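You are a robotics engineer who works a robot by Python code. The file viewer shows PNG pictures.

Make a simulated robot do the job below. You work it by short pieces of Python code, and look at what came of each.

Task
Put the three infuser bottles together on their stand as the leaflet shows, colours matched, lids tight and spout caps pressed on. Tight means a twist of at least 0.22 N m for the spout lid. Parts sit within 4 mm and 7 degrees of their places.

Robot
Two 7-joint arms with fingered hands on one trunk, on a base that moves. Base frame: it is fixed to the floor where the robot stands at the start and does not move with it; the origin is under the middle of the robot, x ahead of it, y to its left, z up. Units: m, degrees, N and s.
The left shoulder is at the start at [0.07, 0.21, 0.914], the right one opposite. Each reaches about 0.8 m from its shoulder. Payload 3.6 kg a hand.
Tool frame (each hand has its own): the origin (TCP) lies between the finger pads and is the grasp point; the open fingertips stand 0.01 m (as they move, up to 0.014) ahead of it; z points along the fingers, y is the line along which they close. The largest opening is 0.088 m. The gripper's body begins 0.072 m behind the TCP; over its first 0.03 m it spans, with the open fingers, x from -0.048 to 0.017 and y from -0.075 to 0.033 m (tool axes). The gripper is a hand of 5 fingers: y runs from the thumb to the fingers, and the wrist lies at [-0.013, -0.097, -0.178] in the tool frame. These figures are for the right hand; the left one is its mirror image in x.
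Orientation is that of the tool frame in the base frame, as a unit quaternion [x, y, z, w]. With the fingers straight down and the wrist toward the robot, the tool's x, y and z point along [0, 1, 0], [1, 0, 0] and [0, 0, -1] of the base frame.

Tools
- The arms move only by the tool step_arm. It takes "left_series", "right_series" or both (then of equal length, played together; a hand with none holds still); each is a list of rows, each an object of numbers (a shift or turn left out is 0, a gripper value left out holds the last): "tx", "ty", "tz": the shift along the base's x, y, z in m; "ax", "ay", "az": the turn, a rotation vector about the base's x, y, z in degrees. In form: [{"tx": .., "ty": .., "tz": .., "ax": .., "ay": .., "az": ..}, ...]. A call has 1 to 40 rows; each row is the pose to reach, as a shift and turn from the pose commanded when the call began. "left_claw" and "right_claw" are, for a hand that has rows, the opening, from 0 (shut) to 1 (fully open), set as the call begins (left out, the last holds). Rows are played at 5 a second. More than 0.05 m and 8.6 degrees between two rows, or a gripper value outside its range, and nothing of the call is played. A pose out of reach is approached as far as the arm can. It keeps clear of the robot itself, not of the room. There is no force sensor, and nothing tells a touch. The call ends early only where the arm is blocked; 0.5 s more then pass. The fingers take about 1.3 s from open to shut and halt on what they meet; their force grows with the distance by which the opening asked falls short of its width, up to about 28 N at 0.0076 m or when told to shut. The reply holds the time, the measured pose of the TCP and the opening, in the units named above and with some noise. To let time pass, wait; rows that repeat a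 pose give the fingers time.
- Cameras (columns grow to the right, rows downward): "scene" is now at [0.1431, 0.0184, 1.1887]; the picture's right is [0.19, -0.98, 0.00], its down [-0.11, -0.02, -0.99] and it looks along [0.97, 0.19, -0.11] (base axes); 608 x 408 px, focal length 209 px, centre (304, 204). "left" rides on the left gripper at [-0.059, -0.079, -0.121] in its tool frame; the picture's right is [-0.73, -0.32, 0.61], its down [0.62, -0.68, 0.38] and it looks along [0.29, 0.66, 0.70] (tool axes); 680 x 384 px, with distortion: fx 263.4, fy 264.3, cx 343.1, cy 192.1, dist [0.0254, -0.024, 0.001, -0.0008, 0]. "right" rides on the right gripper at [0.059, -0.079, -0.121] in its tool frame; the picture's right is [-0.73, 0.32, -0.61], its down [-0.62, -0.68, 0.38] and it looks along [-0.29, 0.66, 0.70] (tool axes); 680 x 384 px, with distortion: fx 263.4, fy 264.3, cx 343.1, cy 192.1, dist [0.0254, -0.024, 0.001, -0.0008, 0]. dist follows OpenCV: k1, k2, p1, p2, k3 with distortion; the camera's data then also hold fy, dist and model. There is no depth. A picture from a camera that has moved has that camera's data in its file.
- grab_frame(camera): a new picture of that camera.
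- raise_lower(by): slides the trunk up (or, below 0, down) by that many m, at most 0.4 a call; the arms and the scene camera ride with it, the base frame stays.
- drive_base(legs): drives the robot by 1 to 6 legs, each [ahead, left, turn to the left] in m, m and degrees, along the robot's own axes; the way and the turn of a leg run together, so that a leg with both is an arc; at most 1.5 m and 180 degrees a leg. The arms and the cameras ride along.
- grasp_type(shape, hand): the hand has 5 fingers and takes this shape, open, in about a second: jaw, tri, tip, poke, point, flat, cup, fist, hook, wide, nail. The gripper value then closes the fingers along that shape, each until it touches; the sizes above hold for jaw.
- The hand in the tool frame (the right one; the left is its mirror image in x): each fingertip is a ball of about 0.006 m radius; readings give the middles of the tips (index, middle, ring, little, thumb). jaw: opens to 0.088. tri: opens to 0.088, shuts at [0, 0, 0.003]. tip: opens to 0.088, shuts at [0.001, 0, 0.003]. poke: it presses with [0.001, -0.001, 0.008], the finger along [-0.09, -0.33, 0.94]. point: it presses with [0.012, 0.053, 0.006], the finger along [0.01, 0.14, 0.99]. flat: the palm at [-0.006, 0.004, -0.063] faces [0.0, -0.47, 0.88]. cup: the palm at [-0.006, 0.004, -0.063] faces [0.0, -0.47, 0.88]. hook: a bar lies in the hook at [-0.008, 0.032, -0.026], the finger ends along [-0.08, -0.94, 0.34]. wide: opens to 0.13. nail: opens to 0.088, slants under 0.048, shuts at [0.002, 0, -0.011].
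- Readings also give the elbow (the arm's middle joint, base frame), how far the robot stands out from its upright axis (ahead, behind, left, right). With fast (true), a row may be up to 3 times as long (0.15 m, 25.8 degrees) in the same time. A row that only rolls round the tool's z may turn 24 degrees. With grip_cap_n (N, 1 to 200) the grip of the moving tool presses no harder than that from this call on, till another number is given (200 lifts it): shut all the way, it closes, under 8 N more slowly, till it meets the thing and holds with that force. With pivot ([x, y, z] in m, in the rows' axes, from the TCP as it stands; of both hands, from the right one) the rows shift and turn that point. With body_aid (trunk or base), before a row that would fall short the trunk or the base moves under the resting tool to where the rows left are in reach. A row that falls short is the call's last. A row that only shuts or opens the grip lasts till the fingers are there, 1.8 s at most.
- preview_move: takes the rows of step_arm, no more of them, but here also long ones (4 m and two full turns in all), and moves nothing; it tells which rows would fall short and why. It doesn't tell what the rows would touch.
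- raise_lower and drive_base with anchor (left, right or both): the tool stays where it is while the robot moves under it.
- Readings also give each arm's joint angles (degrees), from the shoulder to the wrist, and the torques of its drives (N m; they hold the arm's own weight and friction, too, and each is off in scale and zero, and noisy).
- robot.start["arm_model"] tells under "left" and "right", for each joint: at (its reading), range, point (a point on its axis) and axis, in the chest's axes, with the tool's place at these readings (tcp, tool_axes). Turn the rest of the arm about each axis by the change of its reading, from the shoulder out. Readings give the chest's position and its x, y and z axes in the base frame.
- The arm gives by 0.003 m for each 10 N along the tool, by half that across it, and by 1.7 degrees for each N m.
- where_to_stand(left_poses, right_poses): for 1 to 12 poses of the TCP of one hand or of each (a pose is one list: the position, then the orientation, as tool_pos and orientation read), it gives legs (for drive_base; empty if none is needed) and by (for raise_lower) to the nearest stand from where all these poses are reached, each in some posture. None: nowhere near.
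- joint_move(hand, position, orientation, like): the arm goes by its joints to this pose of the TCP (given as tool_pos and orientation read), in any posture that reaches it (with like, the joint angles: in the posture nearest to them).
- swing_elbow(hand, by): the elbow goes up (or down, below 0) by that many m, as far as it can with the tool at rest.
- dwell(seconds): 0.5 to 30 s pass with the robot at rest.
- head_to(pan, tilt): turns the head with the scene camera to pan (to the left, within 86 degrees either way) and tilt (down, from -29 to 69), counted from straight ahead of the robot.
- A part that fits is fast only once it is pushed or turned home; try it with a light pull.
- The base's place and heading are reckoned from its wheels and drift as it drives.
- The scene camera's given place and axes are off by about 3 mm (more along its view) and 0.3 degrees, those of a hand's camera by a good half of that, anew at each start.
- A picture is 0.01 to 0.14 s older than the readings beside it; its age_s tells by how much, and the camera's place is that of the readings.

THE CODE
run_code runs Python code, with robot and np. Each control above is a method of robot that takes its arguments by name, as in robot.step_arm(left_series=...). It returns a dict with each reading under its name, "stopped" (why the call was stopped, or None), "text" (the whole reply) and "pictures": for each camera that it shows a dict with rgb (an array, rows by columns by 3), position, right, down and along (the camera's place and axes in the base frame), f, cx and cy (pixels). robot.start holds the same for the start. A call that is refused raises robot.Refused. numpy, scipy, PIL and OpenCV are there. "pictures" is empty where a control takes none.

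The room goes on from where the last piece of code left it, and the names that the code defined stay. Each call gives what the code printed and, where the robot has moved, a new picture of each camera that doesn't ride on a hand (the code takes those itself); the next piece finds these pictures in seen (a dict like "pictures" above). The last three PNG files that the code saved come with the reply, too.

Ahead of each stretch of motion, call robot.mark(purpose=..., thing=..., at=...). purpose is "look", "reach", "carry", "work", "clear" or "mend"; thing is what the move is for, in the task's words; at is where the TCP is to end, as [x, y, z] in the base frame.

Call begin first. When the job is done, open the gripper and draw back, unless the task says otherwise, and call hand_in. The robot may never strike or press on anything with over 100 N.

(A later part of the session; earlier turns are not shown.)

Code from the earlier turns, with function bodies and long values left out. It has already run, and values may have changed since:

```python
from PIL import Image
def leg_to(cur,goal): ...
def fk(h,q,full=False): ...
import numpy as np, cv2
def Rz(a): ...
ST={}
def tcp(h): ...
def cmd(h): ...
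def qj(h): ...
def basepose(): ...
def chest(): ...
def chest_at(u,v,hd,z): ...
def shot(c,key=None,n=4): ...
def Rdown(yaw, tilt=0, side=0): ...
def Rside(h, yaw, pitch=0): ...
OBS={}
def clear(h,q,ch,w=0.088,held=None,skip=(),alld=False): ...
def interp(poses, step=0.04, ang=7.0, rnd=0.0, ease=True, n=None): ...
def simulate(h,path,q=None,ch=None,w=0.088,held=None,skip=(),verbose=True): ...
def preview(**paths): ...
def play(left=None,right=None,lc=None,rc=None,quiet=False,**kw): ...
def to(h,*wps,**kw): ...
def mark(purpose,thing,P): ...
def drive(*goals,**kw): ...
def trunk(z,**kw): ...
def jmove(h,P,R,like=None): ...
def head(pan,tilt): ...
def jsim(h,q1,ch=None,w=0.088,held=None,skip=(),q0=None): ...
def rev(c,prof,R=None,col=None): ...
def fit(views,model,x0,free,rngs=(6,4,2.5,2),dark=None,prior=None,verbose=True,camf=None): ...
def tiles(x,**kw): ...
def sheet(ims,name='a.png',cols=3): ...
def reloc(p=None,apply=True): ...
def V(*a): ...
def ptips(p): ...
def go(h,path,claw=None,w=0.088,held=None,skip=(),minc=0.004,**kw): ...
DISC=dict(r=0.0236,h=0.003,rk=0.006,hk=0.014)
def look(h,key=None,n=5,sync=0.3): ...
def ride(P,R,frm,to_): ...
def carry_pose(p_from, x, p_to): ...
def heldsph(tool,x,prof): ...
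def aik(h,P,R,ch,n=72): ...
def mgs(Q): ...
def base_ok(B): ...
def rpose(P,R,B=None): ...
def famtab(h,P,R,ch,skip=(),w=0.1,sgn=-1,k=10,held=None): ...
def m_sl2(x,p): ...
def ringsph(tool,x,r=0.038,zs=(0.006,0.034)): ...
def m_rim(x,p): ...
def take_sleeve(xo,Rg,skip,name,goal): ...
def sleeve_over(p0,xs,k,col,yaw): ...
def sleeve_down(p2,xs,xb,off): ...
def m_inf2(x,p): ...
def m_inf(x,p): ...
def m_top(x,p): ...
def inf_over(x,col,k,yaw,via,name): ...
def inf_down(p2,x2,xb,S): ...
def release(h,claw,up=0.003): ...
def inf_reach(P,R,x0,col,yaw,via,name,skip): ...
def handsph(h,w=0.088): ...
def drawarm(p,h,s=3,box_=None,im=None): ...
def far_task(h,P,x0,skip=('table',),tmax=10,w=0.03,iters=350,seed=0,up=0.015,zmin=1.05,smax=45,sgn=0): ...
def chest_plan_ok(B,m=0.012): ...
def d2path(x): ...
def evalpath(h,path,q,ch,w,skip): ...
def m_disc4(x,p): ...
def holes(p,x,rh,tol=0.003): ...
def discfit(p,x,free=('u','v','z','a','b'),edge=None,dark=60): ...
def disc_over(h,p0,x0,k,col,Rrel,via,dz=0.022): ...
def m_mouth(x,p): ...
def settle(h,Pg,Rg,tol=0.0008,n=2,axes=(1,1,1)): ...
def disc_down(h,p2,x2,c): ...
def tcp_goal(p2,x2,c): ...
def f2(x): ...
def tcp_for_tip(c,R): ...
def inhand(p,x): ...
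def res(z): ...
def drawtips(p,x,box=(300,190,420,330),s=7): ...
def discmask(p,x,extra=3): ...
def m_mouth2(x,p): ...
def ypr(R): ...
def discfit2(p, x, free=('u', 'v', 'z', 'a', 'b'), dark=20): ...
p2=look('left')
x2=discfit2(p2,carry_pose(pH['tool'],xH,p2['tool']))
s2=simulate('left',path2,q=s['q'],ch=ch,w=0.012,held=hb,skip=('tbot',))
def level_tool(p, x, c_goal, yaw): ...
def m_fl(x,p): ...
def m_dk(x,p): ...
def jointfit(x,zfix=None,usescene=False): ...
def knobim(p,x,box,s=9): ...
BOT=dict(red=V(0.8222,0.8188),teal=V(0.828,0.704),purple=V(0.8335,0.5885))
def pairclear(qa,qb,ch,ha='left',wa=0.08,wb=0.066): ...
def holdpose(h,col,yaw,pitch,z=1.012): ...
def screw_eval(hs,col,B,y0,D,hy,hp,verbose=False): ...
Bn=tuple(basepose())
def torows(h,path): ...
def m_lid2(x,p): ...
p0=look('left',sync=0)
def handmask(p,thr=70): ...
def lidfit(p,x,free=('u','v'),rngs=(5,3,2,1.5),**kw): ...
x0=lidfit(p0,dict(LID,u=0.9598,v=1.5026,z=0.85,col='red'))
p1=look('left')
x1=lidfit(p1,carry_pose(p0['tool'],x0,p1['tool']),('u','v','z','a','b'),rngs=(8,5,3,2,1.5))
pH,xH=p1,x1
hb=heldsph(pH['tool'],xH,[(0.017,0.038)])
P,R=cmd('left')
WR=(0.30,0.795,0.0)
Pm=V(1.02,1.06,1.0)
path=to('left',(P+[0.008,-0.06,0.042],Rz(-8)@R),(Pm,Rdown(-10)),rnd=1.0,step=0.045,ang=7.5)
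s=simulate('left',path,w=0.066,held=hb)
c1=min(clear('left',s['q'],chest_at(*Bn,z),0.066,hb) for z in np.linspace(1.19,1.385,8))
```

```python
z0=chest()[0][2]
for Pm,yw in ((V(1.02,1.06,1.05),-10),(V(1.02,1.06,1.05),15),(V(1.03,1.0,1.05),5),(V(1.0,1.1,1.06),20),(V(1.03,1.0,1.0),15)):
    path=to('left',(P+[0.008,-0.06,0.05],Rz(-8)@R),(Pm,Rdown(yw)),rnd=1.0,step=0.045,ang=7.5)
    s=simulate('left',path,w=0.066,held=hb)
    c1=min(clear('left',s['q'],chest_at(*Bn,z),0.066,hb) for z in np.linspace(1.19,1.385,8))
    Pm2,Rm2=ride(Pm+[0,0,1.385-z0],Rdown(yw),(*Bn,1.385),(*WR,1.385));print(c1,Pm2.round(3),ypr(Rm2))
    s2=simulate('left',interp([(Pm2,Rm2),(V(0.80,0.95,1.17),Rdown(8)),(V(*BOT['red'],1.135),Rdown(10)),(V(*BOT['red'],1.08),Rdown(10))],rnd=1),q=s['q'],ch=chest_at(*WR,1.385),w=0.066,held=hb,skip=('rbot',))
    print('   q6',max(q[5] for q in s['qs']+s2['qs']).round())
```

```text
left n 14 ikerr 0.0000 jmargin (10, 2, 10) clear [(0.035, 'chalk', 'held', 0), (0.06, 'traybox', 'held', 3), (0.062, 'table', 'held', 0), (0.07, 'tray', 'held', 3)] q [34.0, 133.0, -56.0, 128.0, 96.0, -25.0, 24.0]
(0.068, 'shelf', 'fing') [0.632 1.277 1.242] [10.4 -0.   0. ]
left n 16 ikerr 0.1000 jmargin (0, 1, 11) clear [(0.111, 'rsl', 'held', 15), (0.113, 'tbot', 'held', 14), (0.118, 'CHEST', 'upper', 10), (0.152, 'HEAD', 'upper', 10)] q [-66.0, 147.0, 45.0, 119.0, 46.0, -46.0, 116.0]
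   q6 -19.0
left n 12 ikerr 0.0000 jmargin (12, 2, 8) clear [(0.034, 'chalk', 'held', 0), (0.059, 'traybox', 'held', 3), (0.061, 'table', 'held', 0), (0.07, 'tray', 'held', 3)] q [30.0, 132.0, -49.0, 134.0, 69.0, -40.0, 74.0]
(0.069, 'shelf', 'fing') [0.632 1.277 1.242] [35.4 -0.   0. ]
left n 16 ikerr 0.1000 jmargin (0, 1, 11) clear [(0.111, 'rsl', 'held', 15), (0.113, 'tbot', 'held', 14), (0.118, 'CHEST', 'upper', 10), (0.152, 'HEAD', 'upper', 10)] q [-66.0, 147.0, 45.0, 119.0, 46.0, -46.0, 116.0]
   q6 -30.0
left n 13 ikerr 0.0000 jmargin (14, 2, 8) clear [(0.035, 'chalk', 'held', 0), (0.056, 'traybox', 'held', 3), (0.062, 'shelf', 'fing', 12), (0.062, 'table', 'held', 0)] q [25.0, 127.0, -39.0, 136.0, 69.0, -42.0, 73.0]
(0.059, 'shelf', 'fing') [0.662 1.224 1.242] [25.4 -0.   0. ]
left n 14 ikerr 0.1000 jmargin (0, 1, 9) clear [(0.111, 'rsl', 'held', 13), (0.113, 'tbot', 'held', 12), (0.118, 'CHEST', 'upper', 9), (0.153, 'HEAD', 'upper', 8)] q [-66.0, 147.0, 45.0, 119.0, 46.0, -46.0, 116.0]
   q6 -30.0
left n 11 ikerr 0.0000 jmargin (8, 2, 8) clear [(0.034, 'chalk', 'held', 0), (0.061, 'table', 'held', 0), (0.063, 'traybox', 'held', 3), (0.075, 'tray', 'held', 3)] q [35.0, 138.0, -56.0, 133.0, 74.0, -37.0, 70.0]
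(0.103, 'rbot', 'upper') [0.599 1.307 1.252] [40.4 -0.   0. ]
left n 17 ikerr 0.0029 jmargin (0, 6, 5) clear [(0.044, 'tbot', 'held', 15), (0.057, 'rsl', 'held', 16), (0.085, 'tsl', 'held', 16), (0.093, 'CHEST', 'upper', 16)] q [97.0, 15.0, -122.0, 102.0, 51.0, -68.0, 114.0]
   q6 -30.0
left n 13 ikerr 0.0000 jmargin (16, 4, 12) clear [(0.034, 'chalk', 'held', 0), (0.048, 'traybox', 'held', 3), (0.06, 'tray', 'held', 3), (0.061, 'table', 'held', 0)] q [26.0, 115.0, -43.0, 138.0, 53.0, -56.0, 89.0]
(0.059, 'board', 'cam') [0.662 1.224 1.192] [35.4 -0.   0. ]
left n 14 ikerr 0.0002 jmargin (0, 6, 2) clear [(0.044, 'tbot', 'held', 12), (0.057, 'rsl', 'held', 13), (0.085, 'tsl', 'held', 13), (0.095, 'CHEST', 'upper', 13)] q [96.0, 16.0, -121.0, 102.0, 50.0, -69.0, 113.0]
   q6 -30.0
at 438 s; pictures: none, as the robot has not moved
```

```python
for Pm,yw in ((V(1.02,1.02,0.99),-50),(V(1.03,1.02,0.98),-35)):
    path=to('left',(P+[0.008,-0.06,0.045],Rz(-8)@R),(V(1.03,1.25,0.99),Rdown(12)),(Pm,Rdown(yw)),rnd=1.0,step=0.045,ang=7.8)
    s=simulate('left',path,w=0.066,held=hb)
    c1=min(clear('left',s['q'],chest_at(*Bn,z),0.066,hb) for z in np.linspace(1.19,1.385,8))
    Pm2,Rm2=ride(Pm+[0,0,1.385-z0],Rdown(yw),(*Bn,1.385),(*WR,1.385));print(c1,Pm2.round(3),ypr(Rm2))
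    s2=simulate('left',interp([(Pm2,Rm2),(V(0.80,0.99,1.16),Rdown(-15)),(V(*BOT['red'],1.135),Rdown(8)),(V(*BOT['red'],1.08),Rdown(8))],rnd=1),q=s['q'],ch=chest_at(*WR,1.385),w=0.066,held=hb,skip=('rbot',))
    print('   q6',max(q[5] for q in s['qs']+s2['qs']).round(),[q.round().tolist() for q in (s['qs']+s2['qs'])[::4]])
```

```text
left n 19 ikerr 0.0000 jmargin (22, 2, 7) clear [(0.034, 'chalk', 'held', 0), (0.05, 'traybox', 'held', 4), (0.06, 'table', 'held', 0), (0.061, 'tray', 'held', 4)] q [63.0, 114.0, -77.0, 119.0, 115.0, -42.0, -35.0]
(0.06, 'shelf', 'curl') [0.646 1.239 1.182] [-29.6  -0.    0. ]
left n 15 ikerr 0.0000 jmargin (1, 6, 9) clear [(0.044, 'tbot', 'held', 13), (0.057, 'rsl', 'held', 14), (0.085, 'tsl', 'held', 14), (0.101, 'CHEST', 'upper', 14)] q [89.0, 20.0, -112.0, 102.0, 45.0, -74.0, 105.0]
   q6 -21.0 [[36.0, 106.0, -91.0, 56.0, 98.0, -32.0, 63.0], [34.0, 122.0, -83.0, 87.0, 84.0, -24.0, 60.0], [42.0, 125.0, -79.0, 99.0, 97.0, -22.0, 25.0], [55.0, 124.0, -80.0, 109.0, 108.0, -29.0, -8.0], [62.0, 118.0, -78.0, 117.0, 114.0, -38.0, -29.0], [57.0, 108.0, -70.0, 125.0, 100.0, -39.0, -13.0], [56.0, 79.0, -62.0, 128.0, 63.0, -57.0, 34.0], [66.0, 47.0, -73.0, 120.0, 43.0, -80.0, 63.0], [89.0, 21.0, -109.0, 104.0, 46.0, -77.0, 103.0]]
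left n 17 ikerr 0.0000 jmargin (22, 2, 7) clear [(0.034, 'chalk', 'held', 0), (0.05, 'traybox', 'held', 4), (0.06, 'table', 'held', 0), (0.061, 'tray', 'held', 4)] q [50.0, 115.0, -70.0, 123.0, 100.0, -31.0, -9.0]
(0.052, 'shelf', 'curl') [0.655 1.243 1.172] [-14.6  -0.    0. ]
left n 15 ikerr 0.0000 jmargin (1, 6, 9) clear [(0.044, 'tbot', 'held', 13), (0.057, 'rsl', 'held', 14), (0.085, 'tsl', 'held', 14), (0.101, 'CHEST', 'upper', 14)] q [89.0, 20.0, -112.0, 102.0, 45.0, -74.0, 105.0]
   q6 -21.0 [[36.0, 106.0, -91.0, 56.0, 98.0, -32.0, 63.0], [34.0, 122.0, -83.0, 87.0, 84.0, -24.0, 60.0], [42.0, 125.0, -79.0, 99.0, 97.0, -22.0, 25.0], [49.0, 124.0, -77.0, 113.0, 101.0, -25.0, 2.0], [50.0, 115.0, -70.0, 123.0, 100.0, -31.0, -9.0], [46.0, 94.0, -56.0, 130.0, 68.0, -47.0, 30.0], [54.0, 60.0, -57.0, 123.0, 51.0, -72.0, 45.0], [87.0, 32.0, -100.0, 112.0, 46.0, -79.0, 91.0]]
at 438 s; pictures: none, as the robot has not moved
```

```python
Pm=V(1.02,1.03,0.985)
path=to('left',(P+[0.008,-0.06,0.045],Rz(-8)@R),(V(1.03,1.25,0.985),Rdown(12)),(Pm,Rdown(-48)),rnd=1.0,step=0.045,ang=7.8)
go('left',path,w=0.066,held=hb,grip_cap_n=13)
assert min(clear('left',qj('left'),chest_at(*Bn,z),0.066,hb) for z in np.linspace(1.19,1.395,8))[0]>0.03
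trunk(1.395)
p2=look('left');x2=lidfit(p2,carry_pose(pH['tool'],xH,p2['tool']),('u','v','z','a','b'));print(inhand(p2,x2),ST['left_fingertips'],ST['left_width'])
assert ST['left_width']>0.045
drive(WR);head(3,48)
reloc();reloc();print(basepose(),tcp('left')[0],tcp('right')[0])
```

```text
left n 19 ikerr 0.0000 jmargin (23, 2, 11) clear [(0.034, 'chalk', 'held', 0), (0.047, 'traybox', 'held', 5), (0.06, 'table', 'held', 0), (0.06, 'tray', 'held', 4)] q [63.0, 115.0, -78.0, 118.0, 115.0, -41.0, -35.0]
left at [1.0199 1.0287 0.9833] err mm [-0.1 -1.3 -1.7] deg [-0.4  0.3 -0.3] w 0.0549 q [64.0, 115.0, -79.0, 118.0, 115.0, -41.0, -36.0]
chest z 1.3916
{'u': 1.0191, 'v': 1.029, 'z': 1.163, 'a': -0.5928, 'b': 0.0753} sd [0.0001, 0.0002, 0.0003, 0.2759, 0.1419] n [222] med px 0.21
(array([-1. ,  1. , 21.9]), array([ 0.001, -0.003, -1.   ])) [[-0.0078, 0.0356, 0.0027], [0.0079, 0.0366, 0.0028], [0.0212, -0.0037, -0.0548], [0.0302, -0.0041, -0.059], [-0.0003, -0.0336, 0.0025]] 0.0559
base [0.3   0.8   0.044]
drift [ 0.0017 -0.0016  0.0951] n 216 med 0.04
drift [ 0.     -0.      0.0041] n 216 med 0.04
[0.30147905 0.79704299 0.1430761 ] [0.64217915 1.25095013 1.1864    ] [0.66298596 0.43520414 1.3451    ]
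at 450 s; pictures: scene
```

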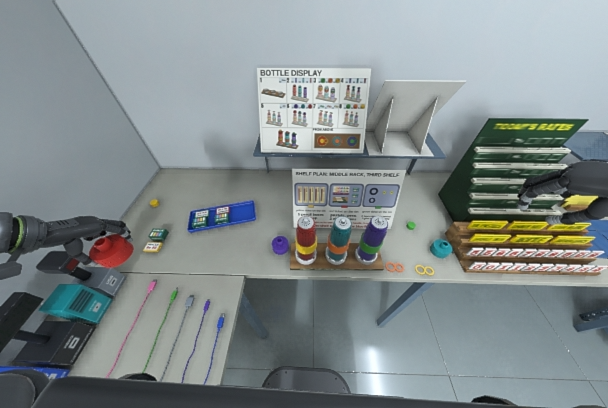

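```python
ch=chest();print(qj('right'),qj('left'))
for hy,hp in ((34,15),(34,22),(38,15),(30,15)):
    P,R=holdpose('right','red',hy,hp,1.005);print(hy,hp,P.round(3))
    Q=aik('right',P,R,ch);m=mgs(Q);o=np.argsort(-m)
    for sg in (-1,1):
        idx=[i for i in o if Q[i,5]*sg>0][:12:4]
        for i in idx:print('   ',Q[i].round(),round(m[i]),clear('right',Q[i],ch,0.088,skip=('rbot','rsl'),alld=True)[:2])
Ph,Rh=holdpose('right','red',34,18,1.005);Ppre=Ph-Rh[:,2]*0.075
for mid in ([],[(V(0.68,0.55,1.17),Rside('right',45,55))],[(V(0.70,0.52,1.15),Rside('right',70,40))]):
    path=to('right',*mid,(Ppre,Rh),(Ph,Rh),rnd=1.0,step=0.045,ang=7.8)
    s=simulate('right',path,w=0.088,skip=('rbot','rsl'));print([q.round().tolist() for q in s['qs'][::4]]);preview(right=path)
```

```text
[121.7 107.1 -91.5 127.  110.9 -71.7 -25.8] [ 63.8 114.7 -78.7 118.3 115.3 -41.2 -35.6]
34 15 [0.82  0.817 1.006]
    [ -5. -12. -25.  84. -90. -30. 162.] 8 [(-0.071, 'CHEST', 'elbow'), (0.013, 'tbot', 'fing')]
    [ -8. -19. -18.  84. -98. -24. 163.] 8 [(-0.099, 'CHEST', 'elbow'), (0.013, 'tbot', 'fing')]
    [  4.   1. -43.  84. -74. -47. 165.] 5 [(-0.007, 'CHEST', 'elbow'), (0.012, 'tbot', 'fing')]
    [  6.   3. -47.  84. 109.  50. -13.] 31 [(0.001, 'CHEST', 'elbow'), (0.012, 'tbot', 'fing')]
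    [ 11.   7. -55.  84. 114.  57. -10.] 24 [(0.012, 'tbot', 'fing'), (0.018, 'CHEST', 'upper')]
    [ -4. -10. -29.  84.  94.  34. -18.] 18 [(-0.057, 'CHEST', 'elbow'), (0.013, 'tbot', 'fing')]
34 22 [0.82  0.817 1.006]
    [ -2.  -7. -33.  87. -70. -41. 146.] 21 [(-0.044, 'CHEST', 'elbow'), (0.012, 'tbot', 'fing')]
    [  5.   1. -44.  87. -63. -51. 152.] 16 [(-0.006, 'CHEST', 'elbow'), (0.012, 'tbot', 'fing')]
    [ -6. -16. -23.  87. -76. -31. 141.] 12 [(-0.086, 'CHEST', 'elbow'), (0.013, 'tbot', 'fing')]
    [  5.   1. -44.  87. 117.  51. -28.] 29 [(-0.006, 'CHEST', 'elbow'), (0.012, 'tbot', 'fing')]
    [ 10.   6. -52.  87. 121.  57. -24.] 24 [(0.012, 'tbot', 'fing'), (0.014, 'CHEST', 'upper')]
    [ 15.  10. -60.  87. 126.  63. -20.] 18 [(0.012, 'tbot', 'fing'), (0.02, 'tsl', 'curl')]
38 15 [0.82  0.817 1.006]
    [ -7. -14. -21.  85. -89. -22. 157.] 12 [(-0.077, 'CHEST', 'elbow'), (0.01, 'tbot', 'fing')]
    [ -3.  -5. -31.  85. -80. -32. 160.] 10 [(-0.035, 'CHEST', 'elbow'), (0.01, 'tbot', 'fing')]
    [  3.   3. -43.  85. -72. -42. 164.] 7 [(-0.008, 'CHEST', 'elbow'), (0.01, 'tbot', 'fing')]
    [  6.   5. -47.  85. 110.  46. -15.] 33 [(0.002, 'CHEST', 'elbow'), (0.01, 'tbot', 'fing')]
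    [  1.   0. -39.  85. 105.  39. -18.] 28 [(-0.016, 'CHEST', 'elbow'), (0.01, 'tbot', 'fing')]
    [ 17.  13. -63.  85. 120.  58.  -7.] 23 [(0.009, 'tbot', 'fing'), (0.016, 'tsl', 'curl')]
30 15 [0.82  0.817 1.006]
    [ -3. -11. -30.  82. -89. -39. 165.] 6 [(-0.066, 'CHEST', 'elbow'), (0.015, 'tbot', 'fing')]
    [  0.  -6. -37.  82. -82. -45. 165.] 5 [(-0.041, 'CHEST', 'elbow'), (0.015, 'tbot', 'fing')]
    [  7.   1. -48.  82. -73. -55. 168.] 3 [(-0.008, 'CHEST', 'elbow'), (0.015, 'tbot', 'fing')]
    [  4.  -1. -44.  82. 104.  52. -13.] 27 [(-0.018, 'CHEST', 'elbow'), (0.015, 'tbot', 'fing')]
    [  0.  -6. -37.  82.  98.  45. -15.] 22 [(-0.041, 'CHEST', 'elbow'), (0.015, 'tbot', 'fing')]
    [ 14.   7. -60.  82. 116.  64.  -8.] 17 [(0.015, 'tbot', 'fing'), (0.016, 'CHEST', 'upper')]
right n 18 ikerr 0.0086 jmargin (0, 3, 6) clear [(0.003, 'tbot', 'tip', 13), (0.021, 'tsl', 'curl', 17), (0.028, 'CHEST', 'upper', 17), (0.057, 'pbot', 'fing', 11)] q [17.0, 11.0, -64.0, 86.0, -56.0, -64.0, 169.0]
[[120.0, 108.0, -94.0, 129.0, 109.0, -67.0, -22.0], [110.0, 108.0, -114.0, 144.0, 70.0, -31.0, 29.0], [99.0, 74.0, -141.0, 144.0, -30.0, -54.0, 147.0], [42.0, 46.0, -97.0, 126.0, -40.0, -80.0, 161.0], [18.0, 15.0, -67.0, 91.0, -54.0, -68.0, 169.0]]
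preview: right hand would fall short: row 6, 7, 8, 9, 10, 11, 12, 13, 14 (row 6: joint 4 at its end (1 is at the shoulder); short by 0.03 m and 7.0 degrees; another posture of the arm reaches the last pose; with body_aid the robot looks for a place from which the rows are in reach)
right fingertips at the last pose, as now bent (base frame): [[1.166, -0.011, 1.012], [1.162, -0.011, 0.998], [1.116, 0.024, 1.001], [1.108, 0.026, 0.993], [1.171, 0.029, 1.005]]
right n 22 ikerr 0.0438 jmargin (0, 3, 9) clear [(0.004, 'tbot', 'tip', 18), (0.019, 'CHEST', 'elbow', 20), (0.021, 'tsl', 'curl', 21), (0.051, 'pbot', 'tip', 16)] q [12.0, 8.0, -56.0, 86.0, -61.0, -59.0, 165.0]
[[120.0, 108.0, -92.0, 128.0, 109.0, -69.0, -21.0], [113.0, 113.0, -100.0, 142.0, 85.0, -52.0, 20.0], [144.0, 117.0, -139.0, 144.0, 59.0, -61.0, 56.0], [122.0, 87.0, -147.0, 144.0, 23.0, -56.0, 131.0], [8.0, 43.0, -57.0, 134.0, -31.0, -77.0, 141.0], [11.0, 11.0, -58.0, 91.0, -60.0, -61.0, 164.0]]
preview: right hand would fall short: row 6, 7, 8, 9, 10, 11, 12, 13, 14, 15, 16, 17, 18, 19, 20, 21, 22 (row 6: joint 4 at its end (1 is at the shoulder); short by 0.007 m and 3.0 degrees; another posture of the arm reaches the last pose; with body_aid the robot looks for a place from which the rows are in reach)
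right fingertips at the last pose, as now bent (base frame): [[1.166, -0.011, 1.012], [1.162, -0.011, 0.998], [1.116, 0.024, 1.001], [1.108, 0.026, 0.993], [1.171, 0.029, 1.005]]
right n 20 ikerr 0.0000 jmargin (0, 7, 12) clear [(0.0, 'tbot', 'tip', 16), (0.021, 'tsl', 'curl', 19), (0.028, 'CHEST', 'upper', 19), (0.029, 'pbot', 'tip', 13)] q [18.0, 11.0, -64.0, 86.0, -56.0, -65.0, 169.0]
[[120.0, 107.0, -93.0, 127.0, 110.0, -69.0, -23.0], [112.0, 112.0, -106.0, 132.0, 101.0, -47.0, 3.0], [106.0, 110.0, -122.0, 134.0, 78.0, -24.0, 43.0], [77.0, 82.0, -124.0, 136.0, -31.0, -42.0, 172.0], [23.0, 34.0, -79.0, 113.0, -46.0, -76.0, 168.0]]
preview: every row is in reach
right fingertips at the last pose, as now bent (base frame): [[1.166, -0.011, 1.012], [1.162, -0.011, 0.998], [1.116, 0.024, 1.001], [1.108, 0.026, 0.993], [1.171, 0.029, 1.005]]
at 450 s; pictures: scene
```

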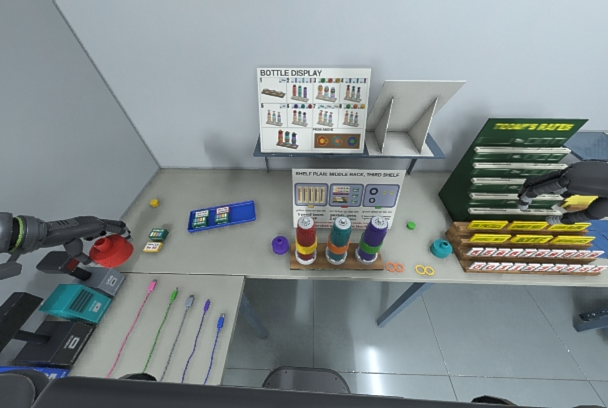

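```python
Ph,Rh=holdpose('right','red',32,18,1.005)
for back,lat,up in ((0.11,0.01,0.0),(0.13,0.02,0.0),(0.12,0.02,-0.02)):
    Ppre=Ph-Rh[:,2]*back-Rh[:,1]*lat+[0,0,up]
    Q=aik('right',Ppre,Rh,ch);Q=Q[Q[:,5]>0]
    sc=[min(mgs(q[None])[0],2000*clear('right',q,ch,0.08)[0]) for q in Q];q1=Q[np.argmax(sc)];print(Ppre.round(3),q1.round(),max(sc),clear('right',q1,ch,0.08,alld=True)[:3])
    print('  jsim',jsim('right',q1,w=0.03))
    path=interp([(Ppre,Rh),(Ph-Rh[:,2]*0.04-Rh[:,1]*0.004,Rh),(Ph,Rh)],step=0.03,rnd=0.5);simulate('right',path,q=q1,w=0.08,skip=('rbot','rsl'))
    q0=qj('right');print([ (ch[1]@fk('right',q0+(q1-q0)*t)[0]+ch[0]).round(2).tolist() for t in np.linspace(0,1,7)])
```

```text
[0.726 0.77  1.04 ] [  7.  23. -67. 110. 120.  75. -16.] 4.0 [(0.002, 'CHEST', 'fore'), (0.04, 'tbot', 'tip'), (0.061, 'tsl', 'tip')]
jsim dev 0.161 zmin 1.040 [(0.002, 'CHEST', 'fore', np.float64(1.0)), (0.009, 'tbot', 'curl', np.float64(0.88)), (0.024, 'rbot', 'tip', np.float64(0.88)), (0.076, 'tsl', 'tip', np.float64(1.0))]
  jsim None
right n 5 ikerr 0.0000 jmargin (8, 6, 0) clear [(0.001, 'CHEST', 'fore', 0), (0.014, 'tbot', 'fing', 2), (0.023, 'tsl', 'curl', 4), (0.082, 'sockred', 'curl', 4)] q [15.0, 8.0, -60.0, 85.0, 121.0, 64.0, -13.0]
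[[0.66, 0.44, 1.35], [0.74, 0.52, 1.33], [0.79, 0.62, 1.3], [0.81, 0.71, 1.25], [0.81, 0.76, 1.2], [0.79, 0.78, 1.13], [0.73, 0.77, 1.04]]
[0.704 0.769 1.046] [  4.  24. -68. 114. 118.  77. -17.] -16.0 [(-0.008, 'CHEST', 'fore'), (0.06, 'tbot', 'tip'), (0.079, 'tsl', 'tip')]
jsim dev 0.157 zmin 1.046 [(-0.008, 'CHEST', 'fore', np.float64(1.0)), (0.025, 'tbot', 'curl', np.float64(0.83)), (0.034, 'rbot', 'tip', np.float64(0.88)), (0.094, 'tsl', 'tip', np.float64(1.0))]
  jsim None
right n 6 ikerr 0.0000 jmargin (7, 6, 0) clear [(-0.013, 'CHEST', 'fore', 0), (0.014, 'tbot', 'fing', 3), (0.023, 'tsl', 'curl', 5), (0.082, 'sockred', 'curl', 5)] q [14.0, 8.0, -59.0, 85.0, 120.0, 63.0, -14.0]
[[0.66, 0.44, 1.35], [0.74, 0.52, 1.33], [0.78, 0.62, 1.29], [0.8, 0.71, 1.25], [0.79, 0.77, 1.2], [0.77, 0.78, 1.13], [0.7, 0.77, 1.05]]
[0.712 0.774 1.023] [  8.  24. -72. 108. 119.  78. -11.] -2.0 [(-0.001, 'CHEST', 'fore'), (0.054, 'tbot', 'tip'), (0.06, 'tsl', 'tip')]
jsim dev 0.165 zmin 1.023 [(-0.002, 'tbot', 'curl', np.float64(0.83)), (-0.001, 'CHEST', 'fore', np.float64(1.0)), (0.022, 'rbot', 'tip', np.float64(0.88)), (0.07, 'tsl', 'curl', np.float64(0.92))]
  jsim None
right n 5 ikerr 0.0000 jmargin (6, 6, 0) clear [(-0.003, 'CHEST', 'fore', 0), (0.015, 'tbot', 'fing', 2), (0.023, 'tsl', 'curl', 4), (0.082, 'sockred', 'curl', 4)] q [16.0, 9.0, -62.0, 85.0, 122.0, 65.0, -12.0]
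[[0.66, 0.44, 1.35], [0.74, 0.52, 1.33], [0.79, 0.61, 1.29], [0.82, 0.7, 1.24], [0.82, 0.76, 1.18], [0.79, 0.78, 1.11], [0.71, 0.77, 1.02]]
at 450 s; pictures: none, as the robot has not moved
```

```python
for Ppre,Rp in ((V(0.77,0.78,1.12),Rside('right',36,18)),(V(0.76,0.76,1.12),Rside('right',42,18)),(V(0.75,0.74,1.11),Rside('right',48,18))):
    Q=aik('right',Ppre,Rp,ch);Q=Q[Q[:,5]>0]
    sc=[min(mgs(q[None])[0],1000*clear('right',q,ch,0.08)[0]) for q in Q];q1=Q[np.argmax(sc)];print(Ppre.round(3),q1.round(),max(sc),clear('right',q1,ch,0.08,alld=True)[:3])
    jsim('right',q1,w=0.03)
    path=interp([(Ppre,Rp),(Ph-Rh[:,2]*0.055-Rh[:,1]*0.004+[0,0,0.05],Rh),(Ph-Rh[:,2]*0.02-Rh[:,1]*0.002+[0,0,0.01],Rh),(Ph,Rh)],step=0.03,rnd=0.5);s=simulate('right',path,q=q1,w=0.08,skip=('rsl',))
    print([clear('right',q,ch,0.08,skip=('rsl',)) for q in s['qs']])
```

```text
[0.77 0.78 1.12] [  6.  18. -53. 119. 131.  68. -38.] 12.70470955930125 [(0.02, 'CHEST', 'fore'), (0.02, 'tbot', 'tip'), (0.045, 'rbot', 'tip')]
jsim dev 0.157 zmin 1.120 [(0.02, 'CHEST', 'fore', np.float64(1.0)), (0.034, 'tbot', 'fing', np.float64(1.0)), (0.035, 'rbot', 'tip', np.float64(1.0)), (0.114, 'pbot', 'curl', np.float64(0.96))]
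right n 6 ikerr 0.0000 jmargin (13, 6, 0) clear [(-0.005, 'CHEST', 'elbow', 2), (0.001, 'rbot', 'curl', 5), (0.013, 'tbot', 'fing', 3), (0.023, 'tsl', 'curl', 5)] q [10.0, 5.0, -54.0, 85.0, 116.0, 59.0, -16.0]
[(0.011, 'CHEST', 'elbow'), (-0.002, 'CHEST', 'elbow'), (-0.005, 'CHEST', 'elbow'), (0.0, 'CHEST', 'elbow'), (0.006, 'rbot', 'tip'), (0.001, 'rbot', 'curl')]
[0.76 0.76 1.12] [ -1.  21. -45. 124. 136.  57. -44.] 16.0 [(0.016, 'tbot', 'tip'), (0.017, 'CHEST', 'fore'), (0.062, 'rbot', 'tip')]
jsim dev 0.158 zmin 1.120 [(0.017, 'CHEST', 'fore', np.float64(1.0)), (0.032, 'tbot', 'fing', np.float64(1.0)), (0.053, 'rbot', 'tip', np.float64(1.0)), (0.101, 'pbot', 'curl', np.float64(1.0))]
right n 6 ikerr 0.0000 jmargin (22, 6, 1) clear [(-0.03, 'CHEST', 'elbow', 2), (0.001, 'rbot', 'curl', 5), (0.009, 'tbot', 'tip', 0), (0.023, 'tsl', 'curl', 5)] q [6.0, 2.0, -47.0, 85.0, 112.0, 53.0, -19.0]
[(0.003, 'CHEST', 'fore'), (-0.018, 'CHEST', 'elbow'), (-0.03, 'CHEST', 'elbow'), (-0.022, 'CHEST', 'elbow'), (-0.007, 'CHEST', 'elbow'), (-0.005, 'CHEST', 'elbow')]
[0.75 0.74 1.11] [-12.  19. -32. 126. 146.  41. -57.] 9.0 [(0.009, 'tbot', 'tip'), (0.017, 'CHEST', 'fore'), (0.077, 'rbot', 'tip')]
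jsim dev 0.179 zmin 1.110 [(0.017, 'CHEST', 'fore', np.float64(1.0)), (0.028, 'tbot', 'tip', np.float64(1.0)), (0.068, 'rbot', 'tip', np.float64(0.96)), (0.086, 'pbot', 'fing', np.float64(1.0))]
right n 7 ikerr 0.0000 jmargin (14, 2, 5) clear [(-0.077, 'CHEST', 'elbow', 2), (0.001, 'rbot', 'curl', 6), (0.004, 'tbot', 'tip', 0), (0.023, 'tsl', 'curl', 6)] q [-3.0, -9.0, -32.0, 85.0, 100.0, 40.0, -24.0]
[(-0.009, 'CHEST', 'fore'), (-0.038, 'CHEST', 'fore'), (-0.077, 'CHEST', 'elbow'), (-0.07, 'CHEST', 'elbow'), (-0.056, 'CHEST', 'elbow'), (-0.053, 'CHEST', 'elbow'), (-0.055, 'CHEST', 'elbow')]
at 450 s; pictures: none, as the robot has not moved
```

```python
print([(n,s.round(3).tolist()) for s,n in zip(*handsph('right',0.08)) if n=='curl'])
Ppre,Rp=V(0.772,0.783,1.12),Rside('right',36,18)
Q=aik('right',Ppre,Rp,ch);Q=Q[Q[:,5]>0];sc=[min(mgs(q[None])[0],1000*clear('right',q,ch,0.08)[0]) for q in Q];q1=Q[np.argmax(sc)];print(q1.round());jsim('right',q1,w=0.03)
mark('reach','red bottle, to hold it',Ph)
jmove('right',Ppre,Rp,like=q1)
pR=look('right');pS=shot('scene',n=6)
Image.fromarray(pR['rgb']).resize((1360,768),Image.BICUBIC).save('a.png')
```

```text
[('curl', [-0.021, -0.005, -0.046, 0.008]), ('curl', [-0.023, 0.015, -0.032, 0.009]), ('curl', [-0.025, 0.03, -0.046, 0.011]), ('curl', [-0.032, -0.005, -0.046, 0.008]), ('curl', [-0.036, 0.015, -0.032, 0.009]), ('curl', [-0.04, 0.03, -0.046, 0.011])]
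[  7.  17. -53. 119. 131.  68. -38.]
jsim dev 0.156 zmin 1.120 [(0.02, 'CHEST', 'elbow', np.float64(1.0)), (0.032, 'rbot', 'tip', np.float64(1.0)), (0.034, 'tbot', 'fing', np.float64(1.0)), (0.115, 'pbot', 'curl', np.float64(0.96))]
right at [0.7717 0.7831 1.12  ] q [6.0, 17.0, -53.0, 120.0, 130.0, 68.0, -38.0]
at 453 s; pictures: scene, a.png
```

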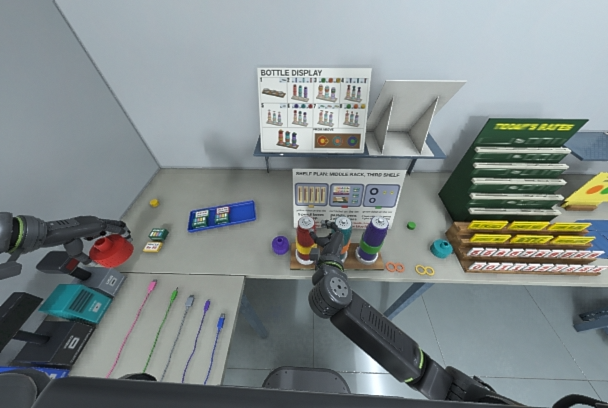

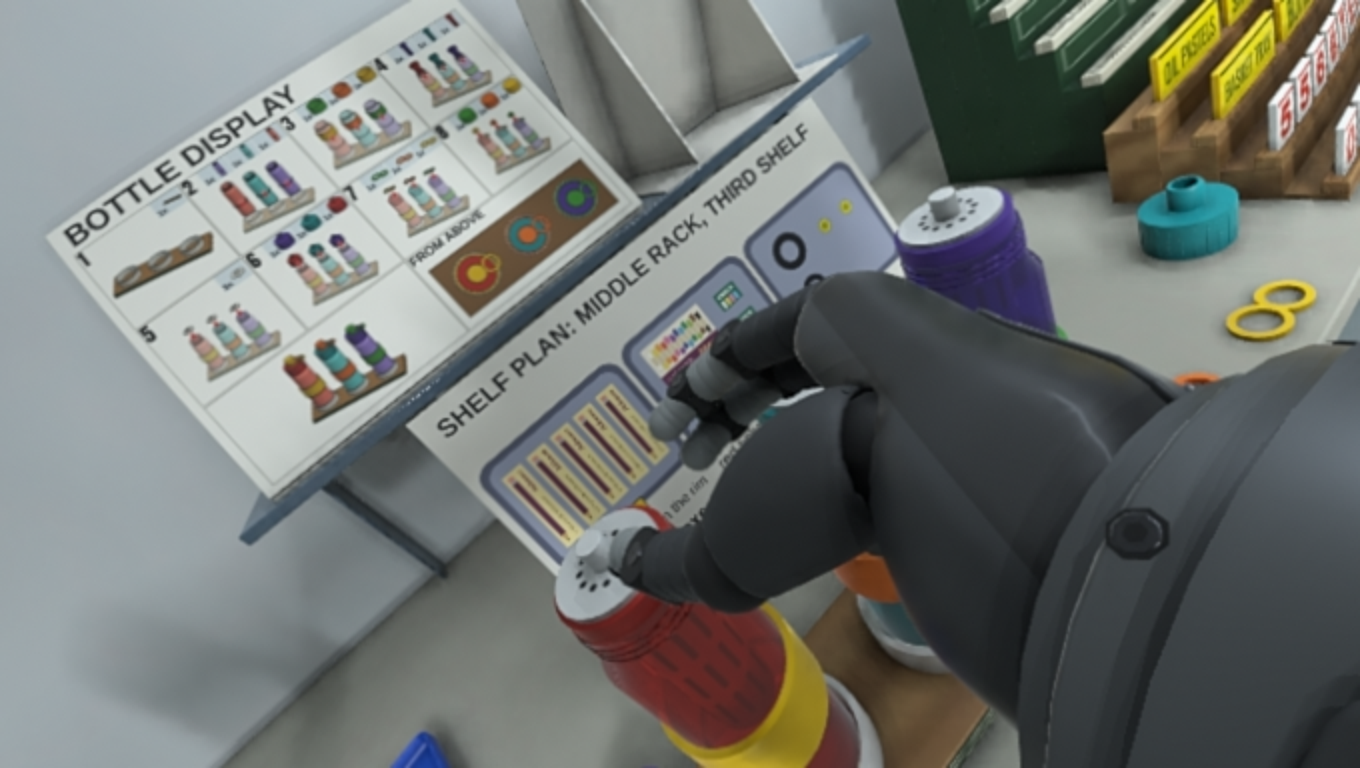

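```python
q=dict(pR,mask=handmask(pR,75))
xdr=discfit2(q,dict(DISC,u=0.822,v=0.819,z=1.0752,a=0,b=0),free=('u','v'))
def m_body(x,p):
    return [rev((x['u'],x['v'],0),[(x['rsl'],0.939),(x['rsl'],0.979)],None,x['scol']),rev((x['u'],x['v'],0),[(x['rb'],0.98),(x['rb'],x['zs']),(x['rn'],x['zs']+0.012),(x['rn'],1.075)],None,x['col'])]
xb=fit([q],m_body,dict(u=0.822,v=0.819,rsl=0.038,rb=0.032,rn=0.027,zs=1.035,col='red',scol='yellow'),['u','v','rb','zs'],rngs=(4,3,2))
sheet([cv2.resize(xdr['_im'],(600,600))]+tiles(xb,size=600))
Ph,Rh=holdpose('right','red',32,18,1.005);Ph=Ph-Rz(32)[:,0]*0.003
pathR=to('right',(Ph-Rh[:,2]*0.05-Rh[:,1]*0.004+[0,0,0.05],Rh),(Ph-Rh[:,2]*0.02-Rh[:,1]*0.002+[0,0,0.01],Rh),(Ph,Rh),rnd=0.7,n=11)
pathL=to('left',(V(0.79,1.03,1.165),Rdown(-22)),(V(0.832,0.885,1.135),Rdown(-15)),rnd=1.0,n=11)
sR=simulate('right',pathR,w=0.08,skip=('rsl',));sL=simulate('left',pathL,w=0.066,held=hb)
print([pairclear(a,b,ch,'left',0.066,0.08)[0] for a,b in zip(sL['qs'],sR['qs'])]);preview(left=pathL,right=pathR);
```

```text
{'u': 0.8231, 'v': 0.8192} holes 4 edges 85 med 0.33
{'u': 0.8243, 'v': 0.8175, 'rb': 0.0337, 'zs': 1.0351} sd [0.0001, 0.0001, 0.0002, 0.0006] n [162] med px 0.24
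right n 11 ikerr 0.0000 jmargin (14, 6, 0) clear [(-0.007, 'CHEST', 'elbow', 5), (0.004, 'rbot', 'curl', 10), (0.013, 'tbot', 'fing', 1), (0.023, 'tsl', 'curl', 10)] q [9.0, 6.0, -53.0, 86.0, 116.0, 58.0, -17.0]
left n 11 ikerr 0.0000 jmargin (7, 6, 9) clear [(0.015, 'rbot', 'held', 10), (0.115, 'rsl', 'held', 10), (0.115, 'tbot', 'held', 10), (0.125, 'CHEST', 'upper', 10)] q [64.0, 38.0, -73.0, 110.0, 42.0, -74.0, 55.0]
[np.float64(0.29), np.float64(0.294), np.float64(0.299), np.float64(0.268), np.float64(0.235), np.float64(0.205), np.float64(0.177), np.float64(0.149), np.float64(0.128), np.float64(0.107), np.float64(0.097)]
preview: every row is in reach
left fingertips at the last pose, as now bent (base frame): [[1.231, 0.014, 1.132], [1.245, 0.021, 1.132], [1.235, 0.063, 1.19], [1.243, 0.068, 1.194], [1.201, 0.078, 1.132]]
right fingertips at the last pose, as now bent (base frame): [[1.162, -0.012, 1.011], [1.157, -0.011, 0.997], [1.112, 0.025, 1.0], [1.105, 0.028, 0.992], [1.168, 0.029, 1.005]]
at 453 s; pictures: scene, a.png
```

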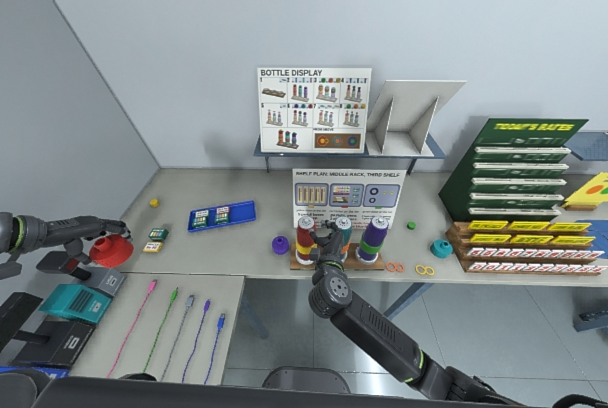

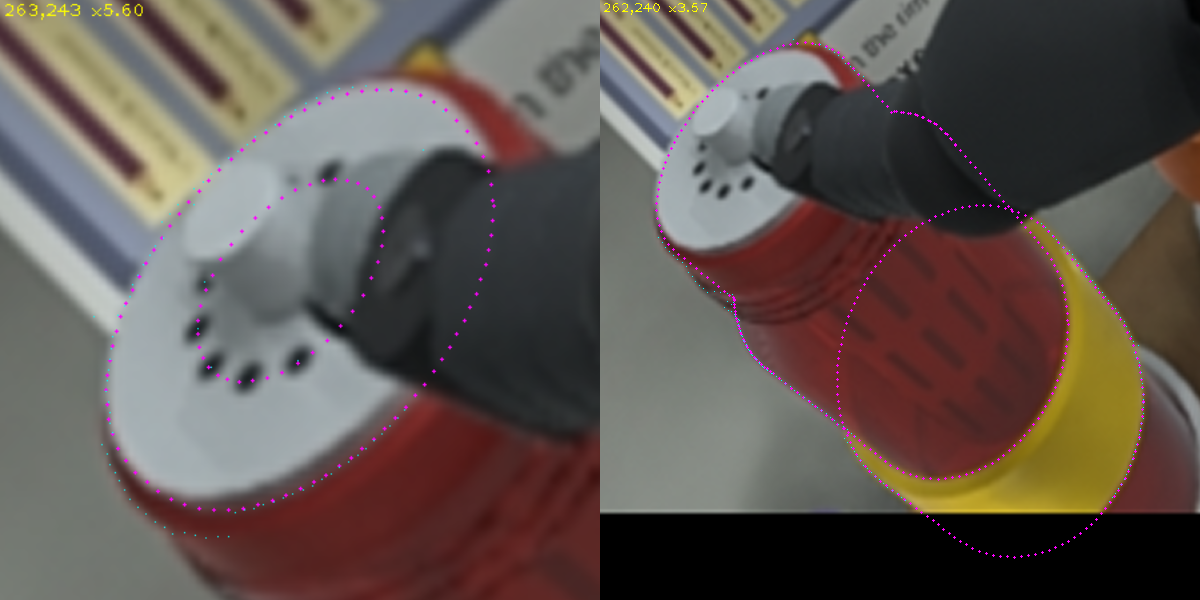

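```python
BOT['red']=V(0.8228,0.8188)
Ph,Rh=holdpose('right','red',32,18,1.005);Ph=Ph-Rz(32)[:,0]*0.004
pathR=to('right',(Ph-Rh[:,2]*0.05-Rh[:,1]*0.004+[0,0,0.05],Rh),(Ph-Rh[:,2]*0.02-Rh[:,1]*0.002+[0,0,0.01],Rh),(Ph,Rh),rnd=0.7,n=12)
pathL=to('left',(V(0.79,1.03,1.165),Rdown(-27)),(V(0.832,0.885,1.135),Rdown(-22)),rnd=1.0,n=12)
play(left=pathL,right=pathR,rc=0.93)
pR=look('right',sync=0);pL=look('left');print(pR['tool'][0]-Ph,ST['right_fingertips'],ST['right_joint torques'])
T=ptips(pR);print(T.round(4),np.linalg.norm(T[:,:2]-BOT['red'],axis=1).round(4))
Image.fromarray(pR['rgb']).resize((1360,768),Image.BICUBIC).save('a.png');Image.fromarray(pL['rgb']).resize((1360,768),Image.BICUBIC).save('b.png')
```

```text
left at [0.8312 0.8835 1.1336] err mm [-0.8 -1.5 -1.4] deg [-0.2 -0.  -0.2] w 0.0568 q [63.0, 40.0, -72.0, 110.0, 45.0, -70.0, 46.0]
right at [0.8166 0.8145 1.0039] err mm [-0.4 -0.7 -2. ] deg [-0.3 -0.   0.4] w 0.0814 q [10.0, 7.0, -54.0, 87.0, 116.0, 59.0, -17.0]
[ 0.00115778 -0.00130933 -0.00114883] [[0.0068, 0.0473, 0.0027], [-0.0073, 0.0476, 0.0042], [-0.0212, -0.0062, -0.0466], [-0.0303, -0.007, -0.0523], [-0.0005, -0.0472, 0.0032]] [5.63, -2.92, 1.56, 5.12, -0.66, -0.11, 0.01]
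[[0.8473 0.7764 1.0105]
 [0.845  0.7745 0.9967]
 [0.7718 0.7919 0.9993]
 [0.7644 0.7882 0.9924]
 [0.7954 0.8553 1.0031]] [0.049  0.0496 0.0576 0.066  0.0456]
at 457 s; pictures: scene, a.png, b.png
```

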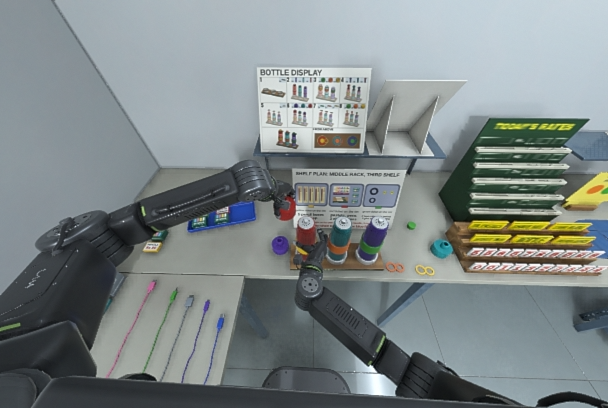

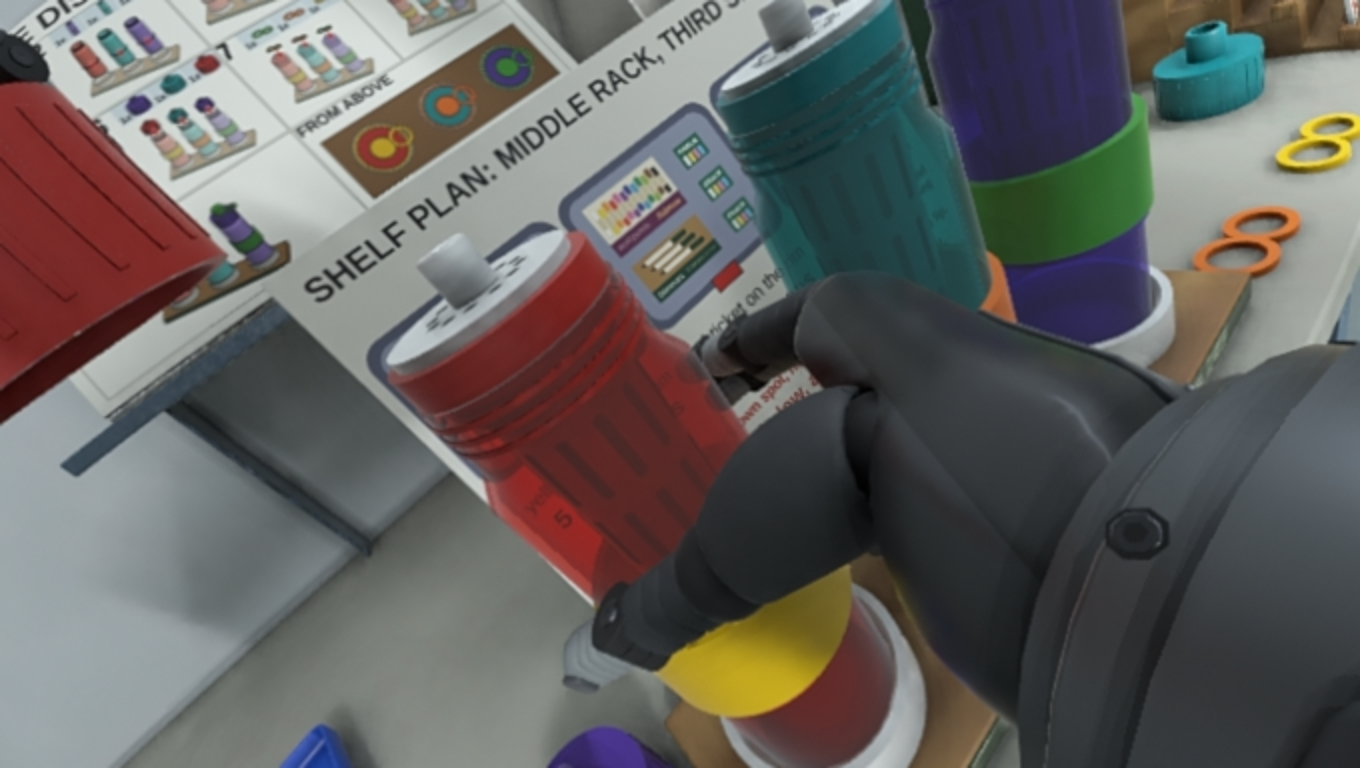

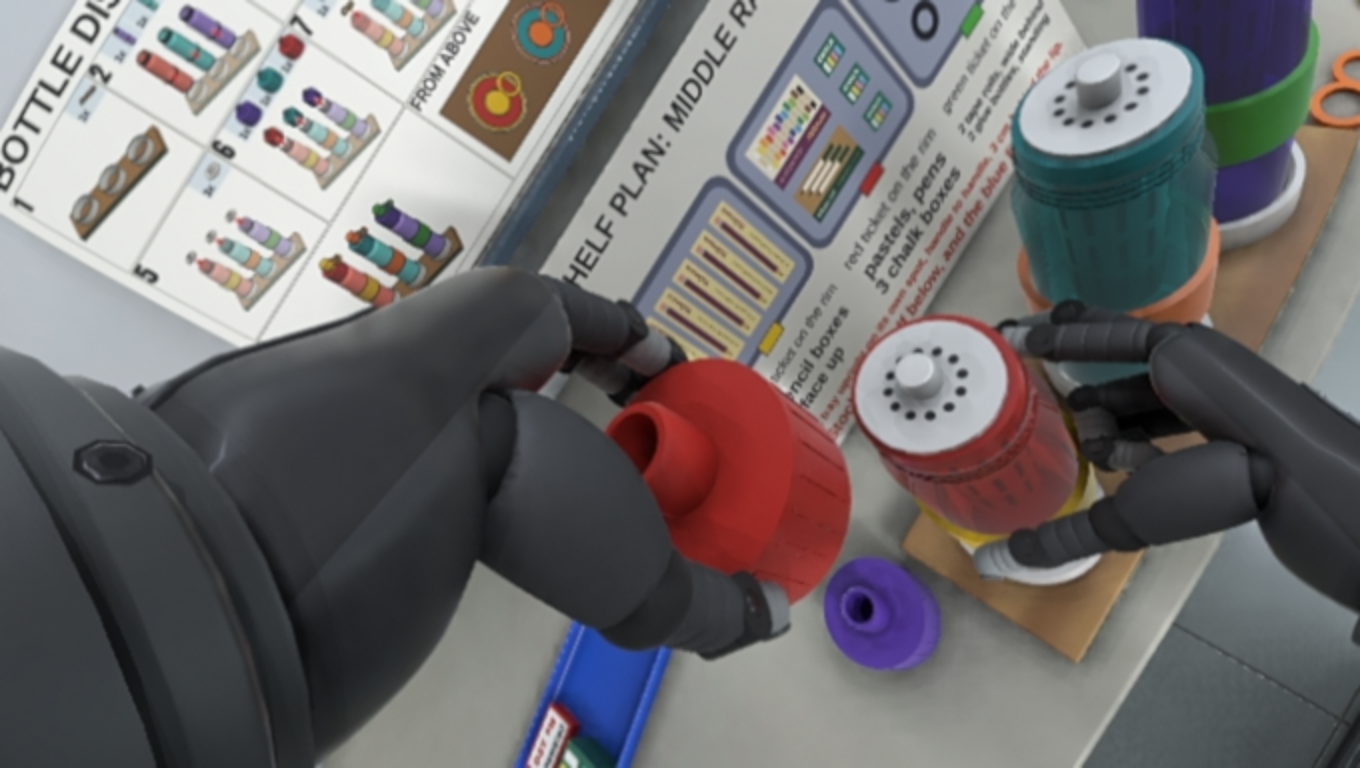

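```python
xa=discfit2(pL,dict(DISC,u=0.8228,v=0.8188,z=1.0752,a=0,b=0),free=('u','v'))
P,R=cmd('right');P=P-R[:,1]*0.0012
play(right=[(P,R)],quiet=True);play(right=[(P,R)],rc=0,grip_cap_n=16)
pR=look('right',sync=0);pL=look('left',sync=0);print(ST['right_fingertips'],ST['right_joint torques'])
xa=discfit2(pL,xa,free=('u','v'));xa2=discfit2(pL,xa)
x2=lidfit(pL,carry_pose(pH['tool'],xH,pL['tool']),('u','v','z','a','b'));print(inhand(pL,x2))
sheet([xa['_im']]+tiles(x2,size=450))
```

```text
{'u': 0.8214, 'v': 0.8175} holes 12 edges 148 med 0.45
right at [0.8158 0.8151 1.005 ] err mm [-0.5 -1.1 -0.9] deg [-0.4  0.   0.4] w 0.0583 q [10.0, 6.0, -54.0, 87.0, 116.0, 59.0, -16.0]
[[0.0073, 0.0365, 0.0029], [-0.0088, 0.0364, 0.0035], [-0.0207, -0.0057, -0.0485], [-0.03, -0.0073, -0.0543], [0.0003, -0.0351, 0.0035]] [6.4, -3.53, 1.06, 4.76, -0.7, -0.02, 0.03]
{'u': 0.8215, 'v': 0.8174} holes 12 edges 148 med 0.45
{'u': 0.82, 'v': 0.8182, 'z': 1.0784, 'a': 0.8431, 'b': 1.2296} holes 12 edges 150 med 0.11
{'u': 0.8316, 'v': 0.8818, 'z': 1.1114, 'a': -0.3762, 'b': 0.287} sd [0.0001, 0.0001, 0.0002, 0.2108, 0.1439] n [225] med px 0.13
(array([-0.9,  0.8, 22.2]), array([ 0.008,  0.003, -1.   ]))
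at 459 s; pictures: scene, a.png
```

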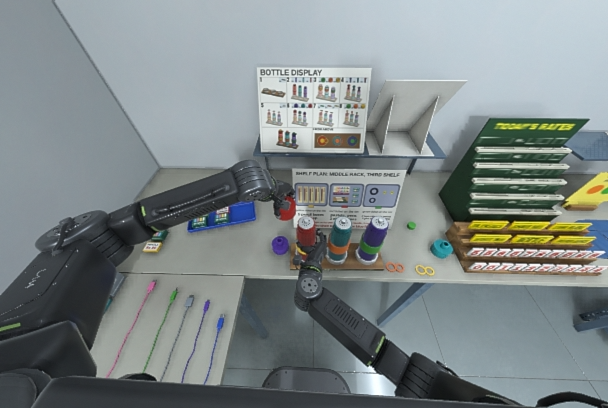

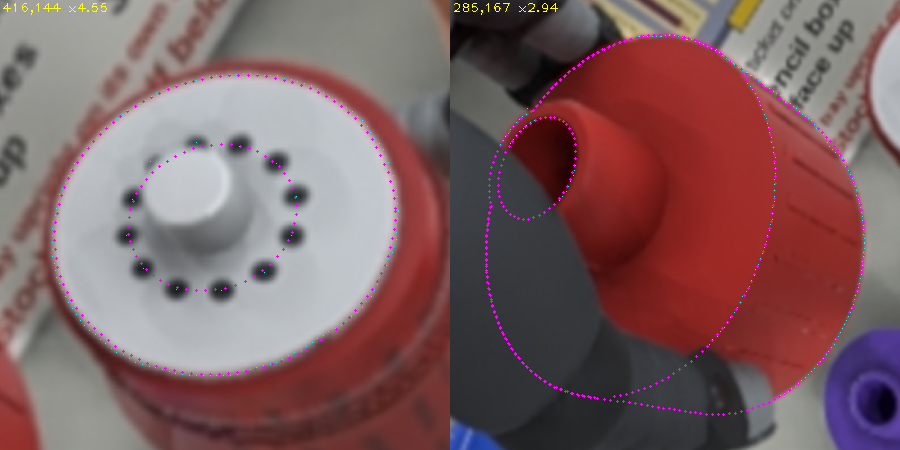

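```python
pH,xH=pL,x2;C=V(0.8212,0.8176)
def lidpose(z,yaw): return level_tool(pH,xH,(C[0],C[1],z),yaw)
path=to('left',lidpose(1.10,-10),lidpose(1.080,0),rnd=0.4,step=0.022,ang=6)
s=simulate('left',path,w=0.066,held=None,skip=('rbot',));print([pairclear(a,qj('right'),ch,'left',0.06,0.06) for a in s['qs'][-2:]])
for y0 in (0,8,15):
    pth=to('left',lidpose(1.10,-10),lidpose(1.080,y0),lidpose(1.055,y0),lidpose(1.055,-60),lidpose(1.053,-135),step=0.03,ang=8)
    s=simulate('left',pth,w=0.066,skip=('rbot',));print(min(pairclear(a,qj('right'),ch,'left',0.08,0.06) for a in s['qs']));preview(left=pth)
```

```text
left n 6 ikerr 0.0000 jmargin (1, 6, 3) clear [(0.074, 'tbot', 'tip', 3), (0.105, 'CHEST', 'upper', 5), (0.113, 'rsl', 'tip', 5), (0.136, 'tsl', 'tip', 5)] q [77.0, 25.0, -96.0, 105.0, 38.0, -79.0, 87.0]
[(np.float64(0.064), 'tip', 'thumb'), (np.float64(0.06), 'tip', 'thumb')]
left n 23 ikerr 0.0000 jmargin (1, 6, 2) clear [(0.028, 'tbot', 'fing', 17), (0.085, 'CHEST', 'upper', 22), (0.086, 'rsl', 'tip', 19), (0.094, 'tsl', 'tip', 17)] q [80.0, 11.0, -101.0, 52.0, 128.0, -79.0, -103.0]
(np.float64(0.03), 'tip', 'palm')
preview: every row is in reach
left fingertips at the last pose, as now bent (base frame): [[1.13, 0.014, 1.073], [1.129, -0.001, 1.073], [1.171, -0.013, 1.131], [1.171, -0.023, 1.135], [1.2, 0.008, 1.073]]
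left n 25 ikerr 0.0000 jmargin (1, 6, 2) clear [(0.028, 'tbot', 'fing', 19), (0.085, 'CHEST', 'upper', 24), (0.086, 'rsl', 'tip', 21), (0.094, 'tsl', 'tip', 19)] q [82.0, 11.0, -105.0, 52.0, 132.0, -77.0, -104.0]
(np.float64(0.03), 'tip', 'palm')
preview: every row is in reach
left fingertips at the last pose, as now bent (base frame): [[1.13, 0.014, 1.073], [1.129, -0.001, 1.073], [1.171, -0.013, 1.131], [1.171, -0.023, 1.135], [1.2, 0.008, 1.073]]
left n 26 ikerr 0.0002 jmargin (1, 3, 15) clear [(0.028, 'tbot', 'fing', 20), (0.085, 'CHEST', 'upper', 25), (0.086, 'rsl', 'tip', 22), (0.094, 'tsl', 'tip', 20)] q [82.0, 11.0, -105.0, 52.0, 132.0, -77.0, -104.0]
(np.float64(0.03), 'tip', 'palm')
preview: every row is in reach
left fingertips at the last pose, as now bent (base frame): [[1.13, 0.014, 1.073], [1.129, -0.001, 1.073], [1.171, -0.013, 1.131], [1.171, -0.023, 1.135], [1.2, 0.008, 1.073]]
at 459 s; pictures: scene
```

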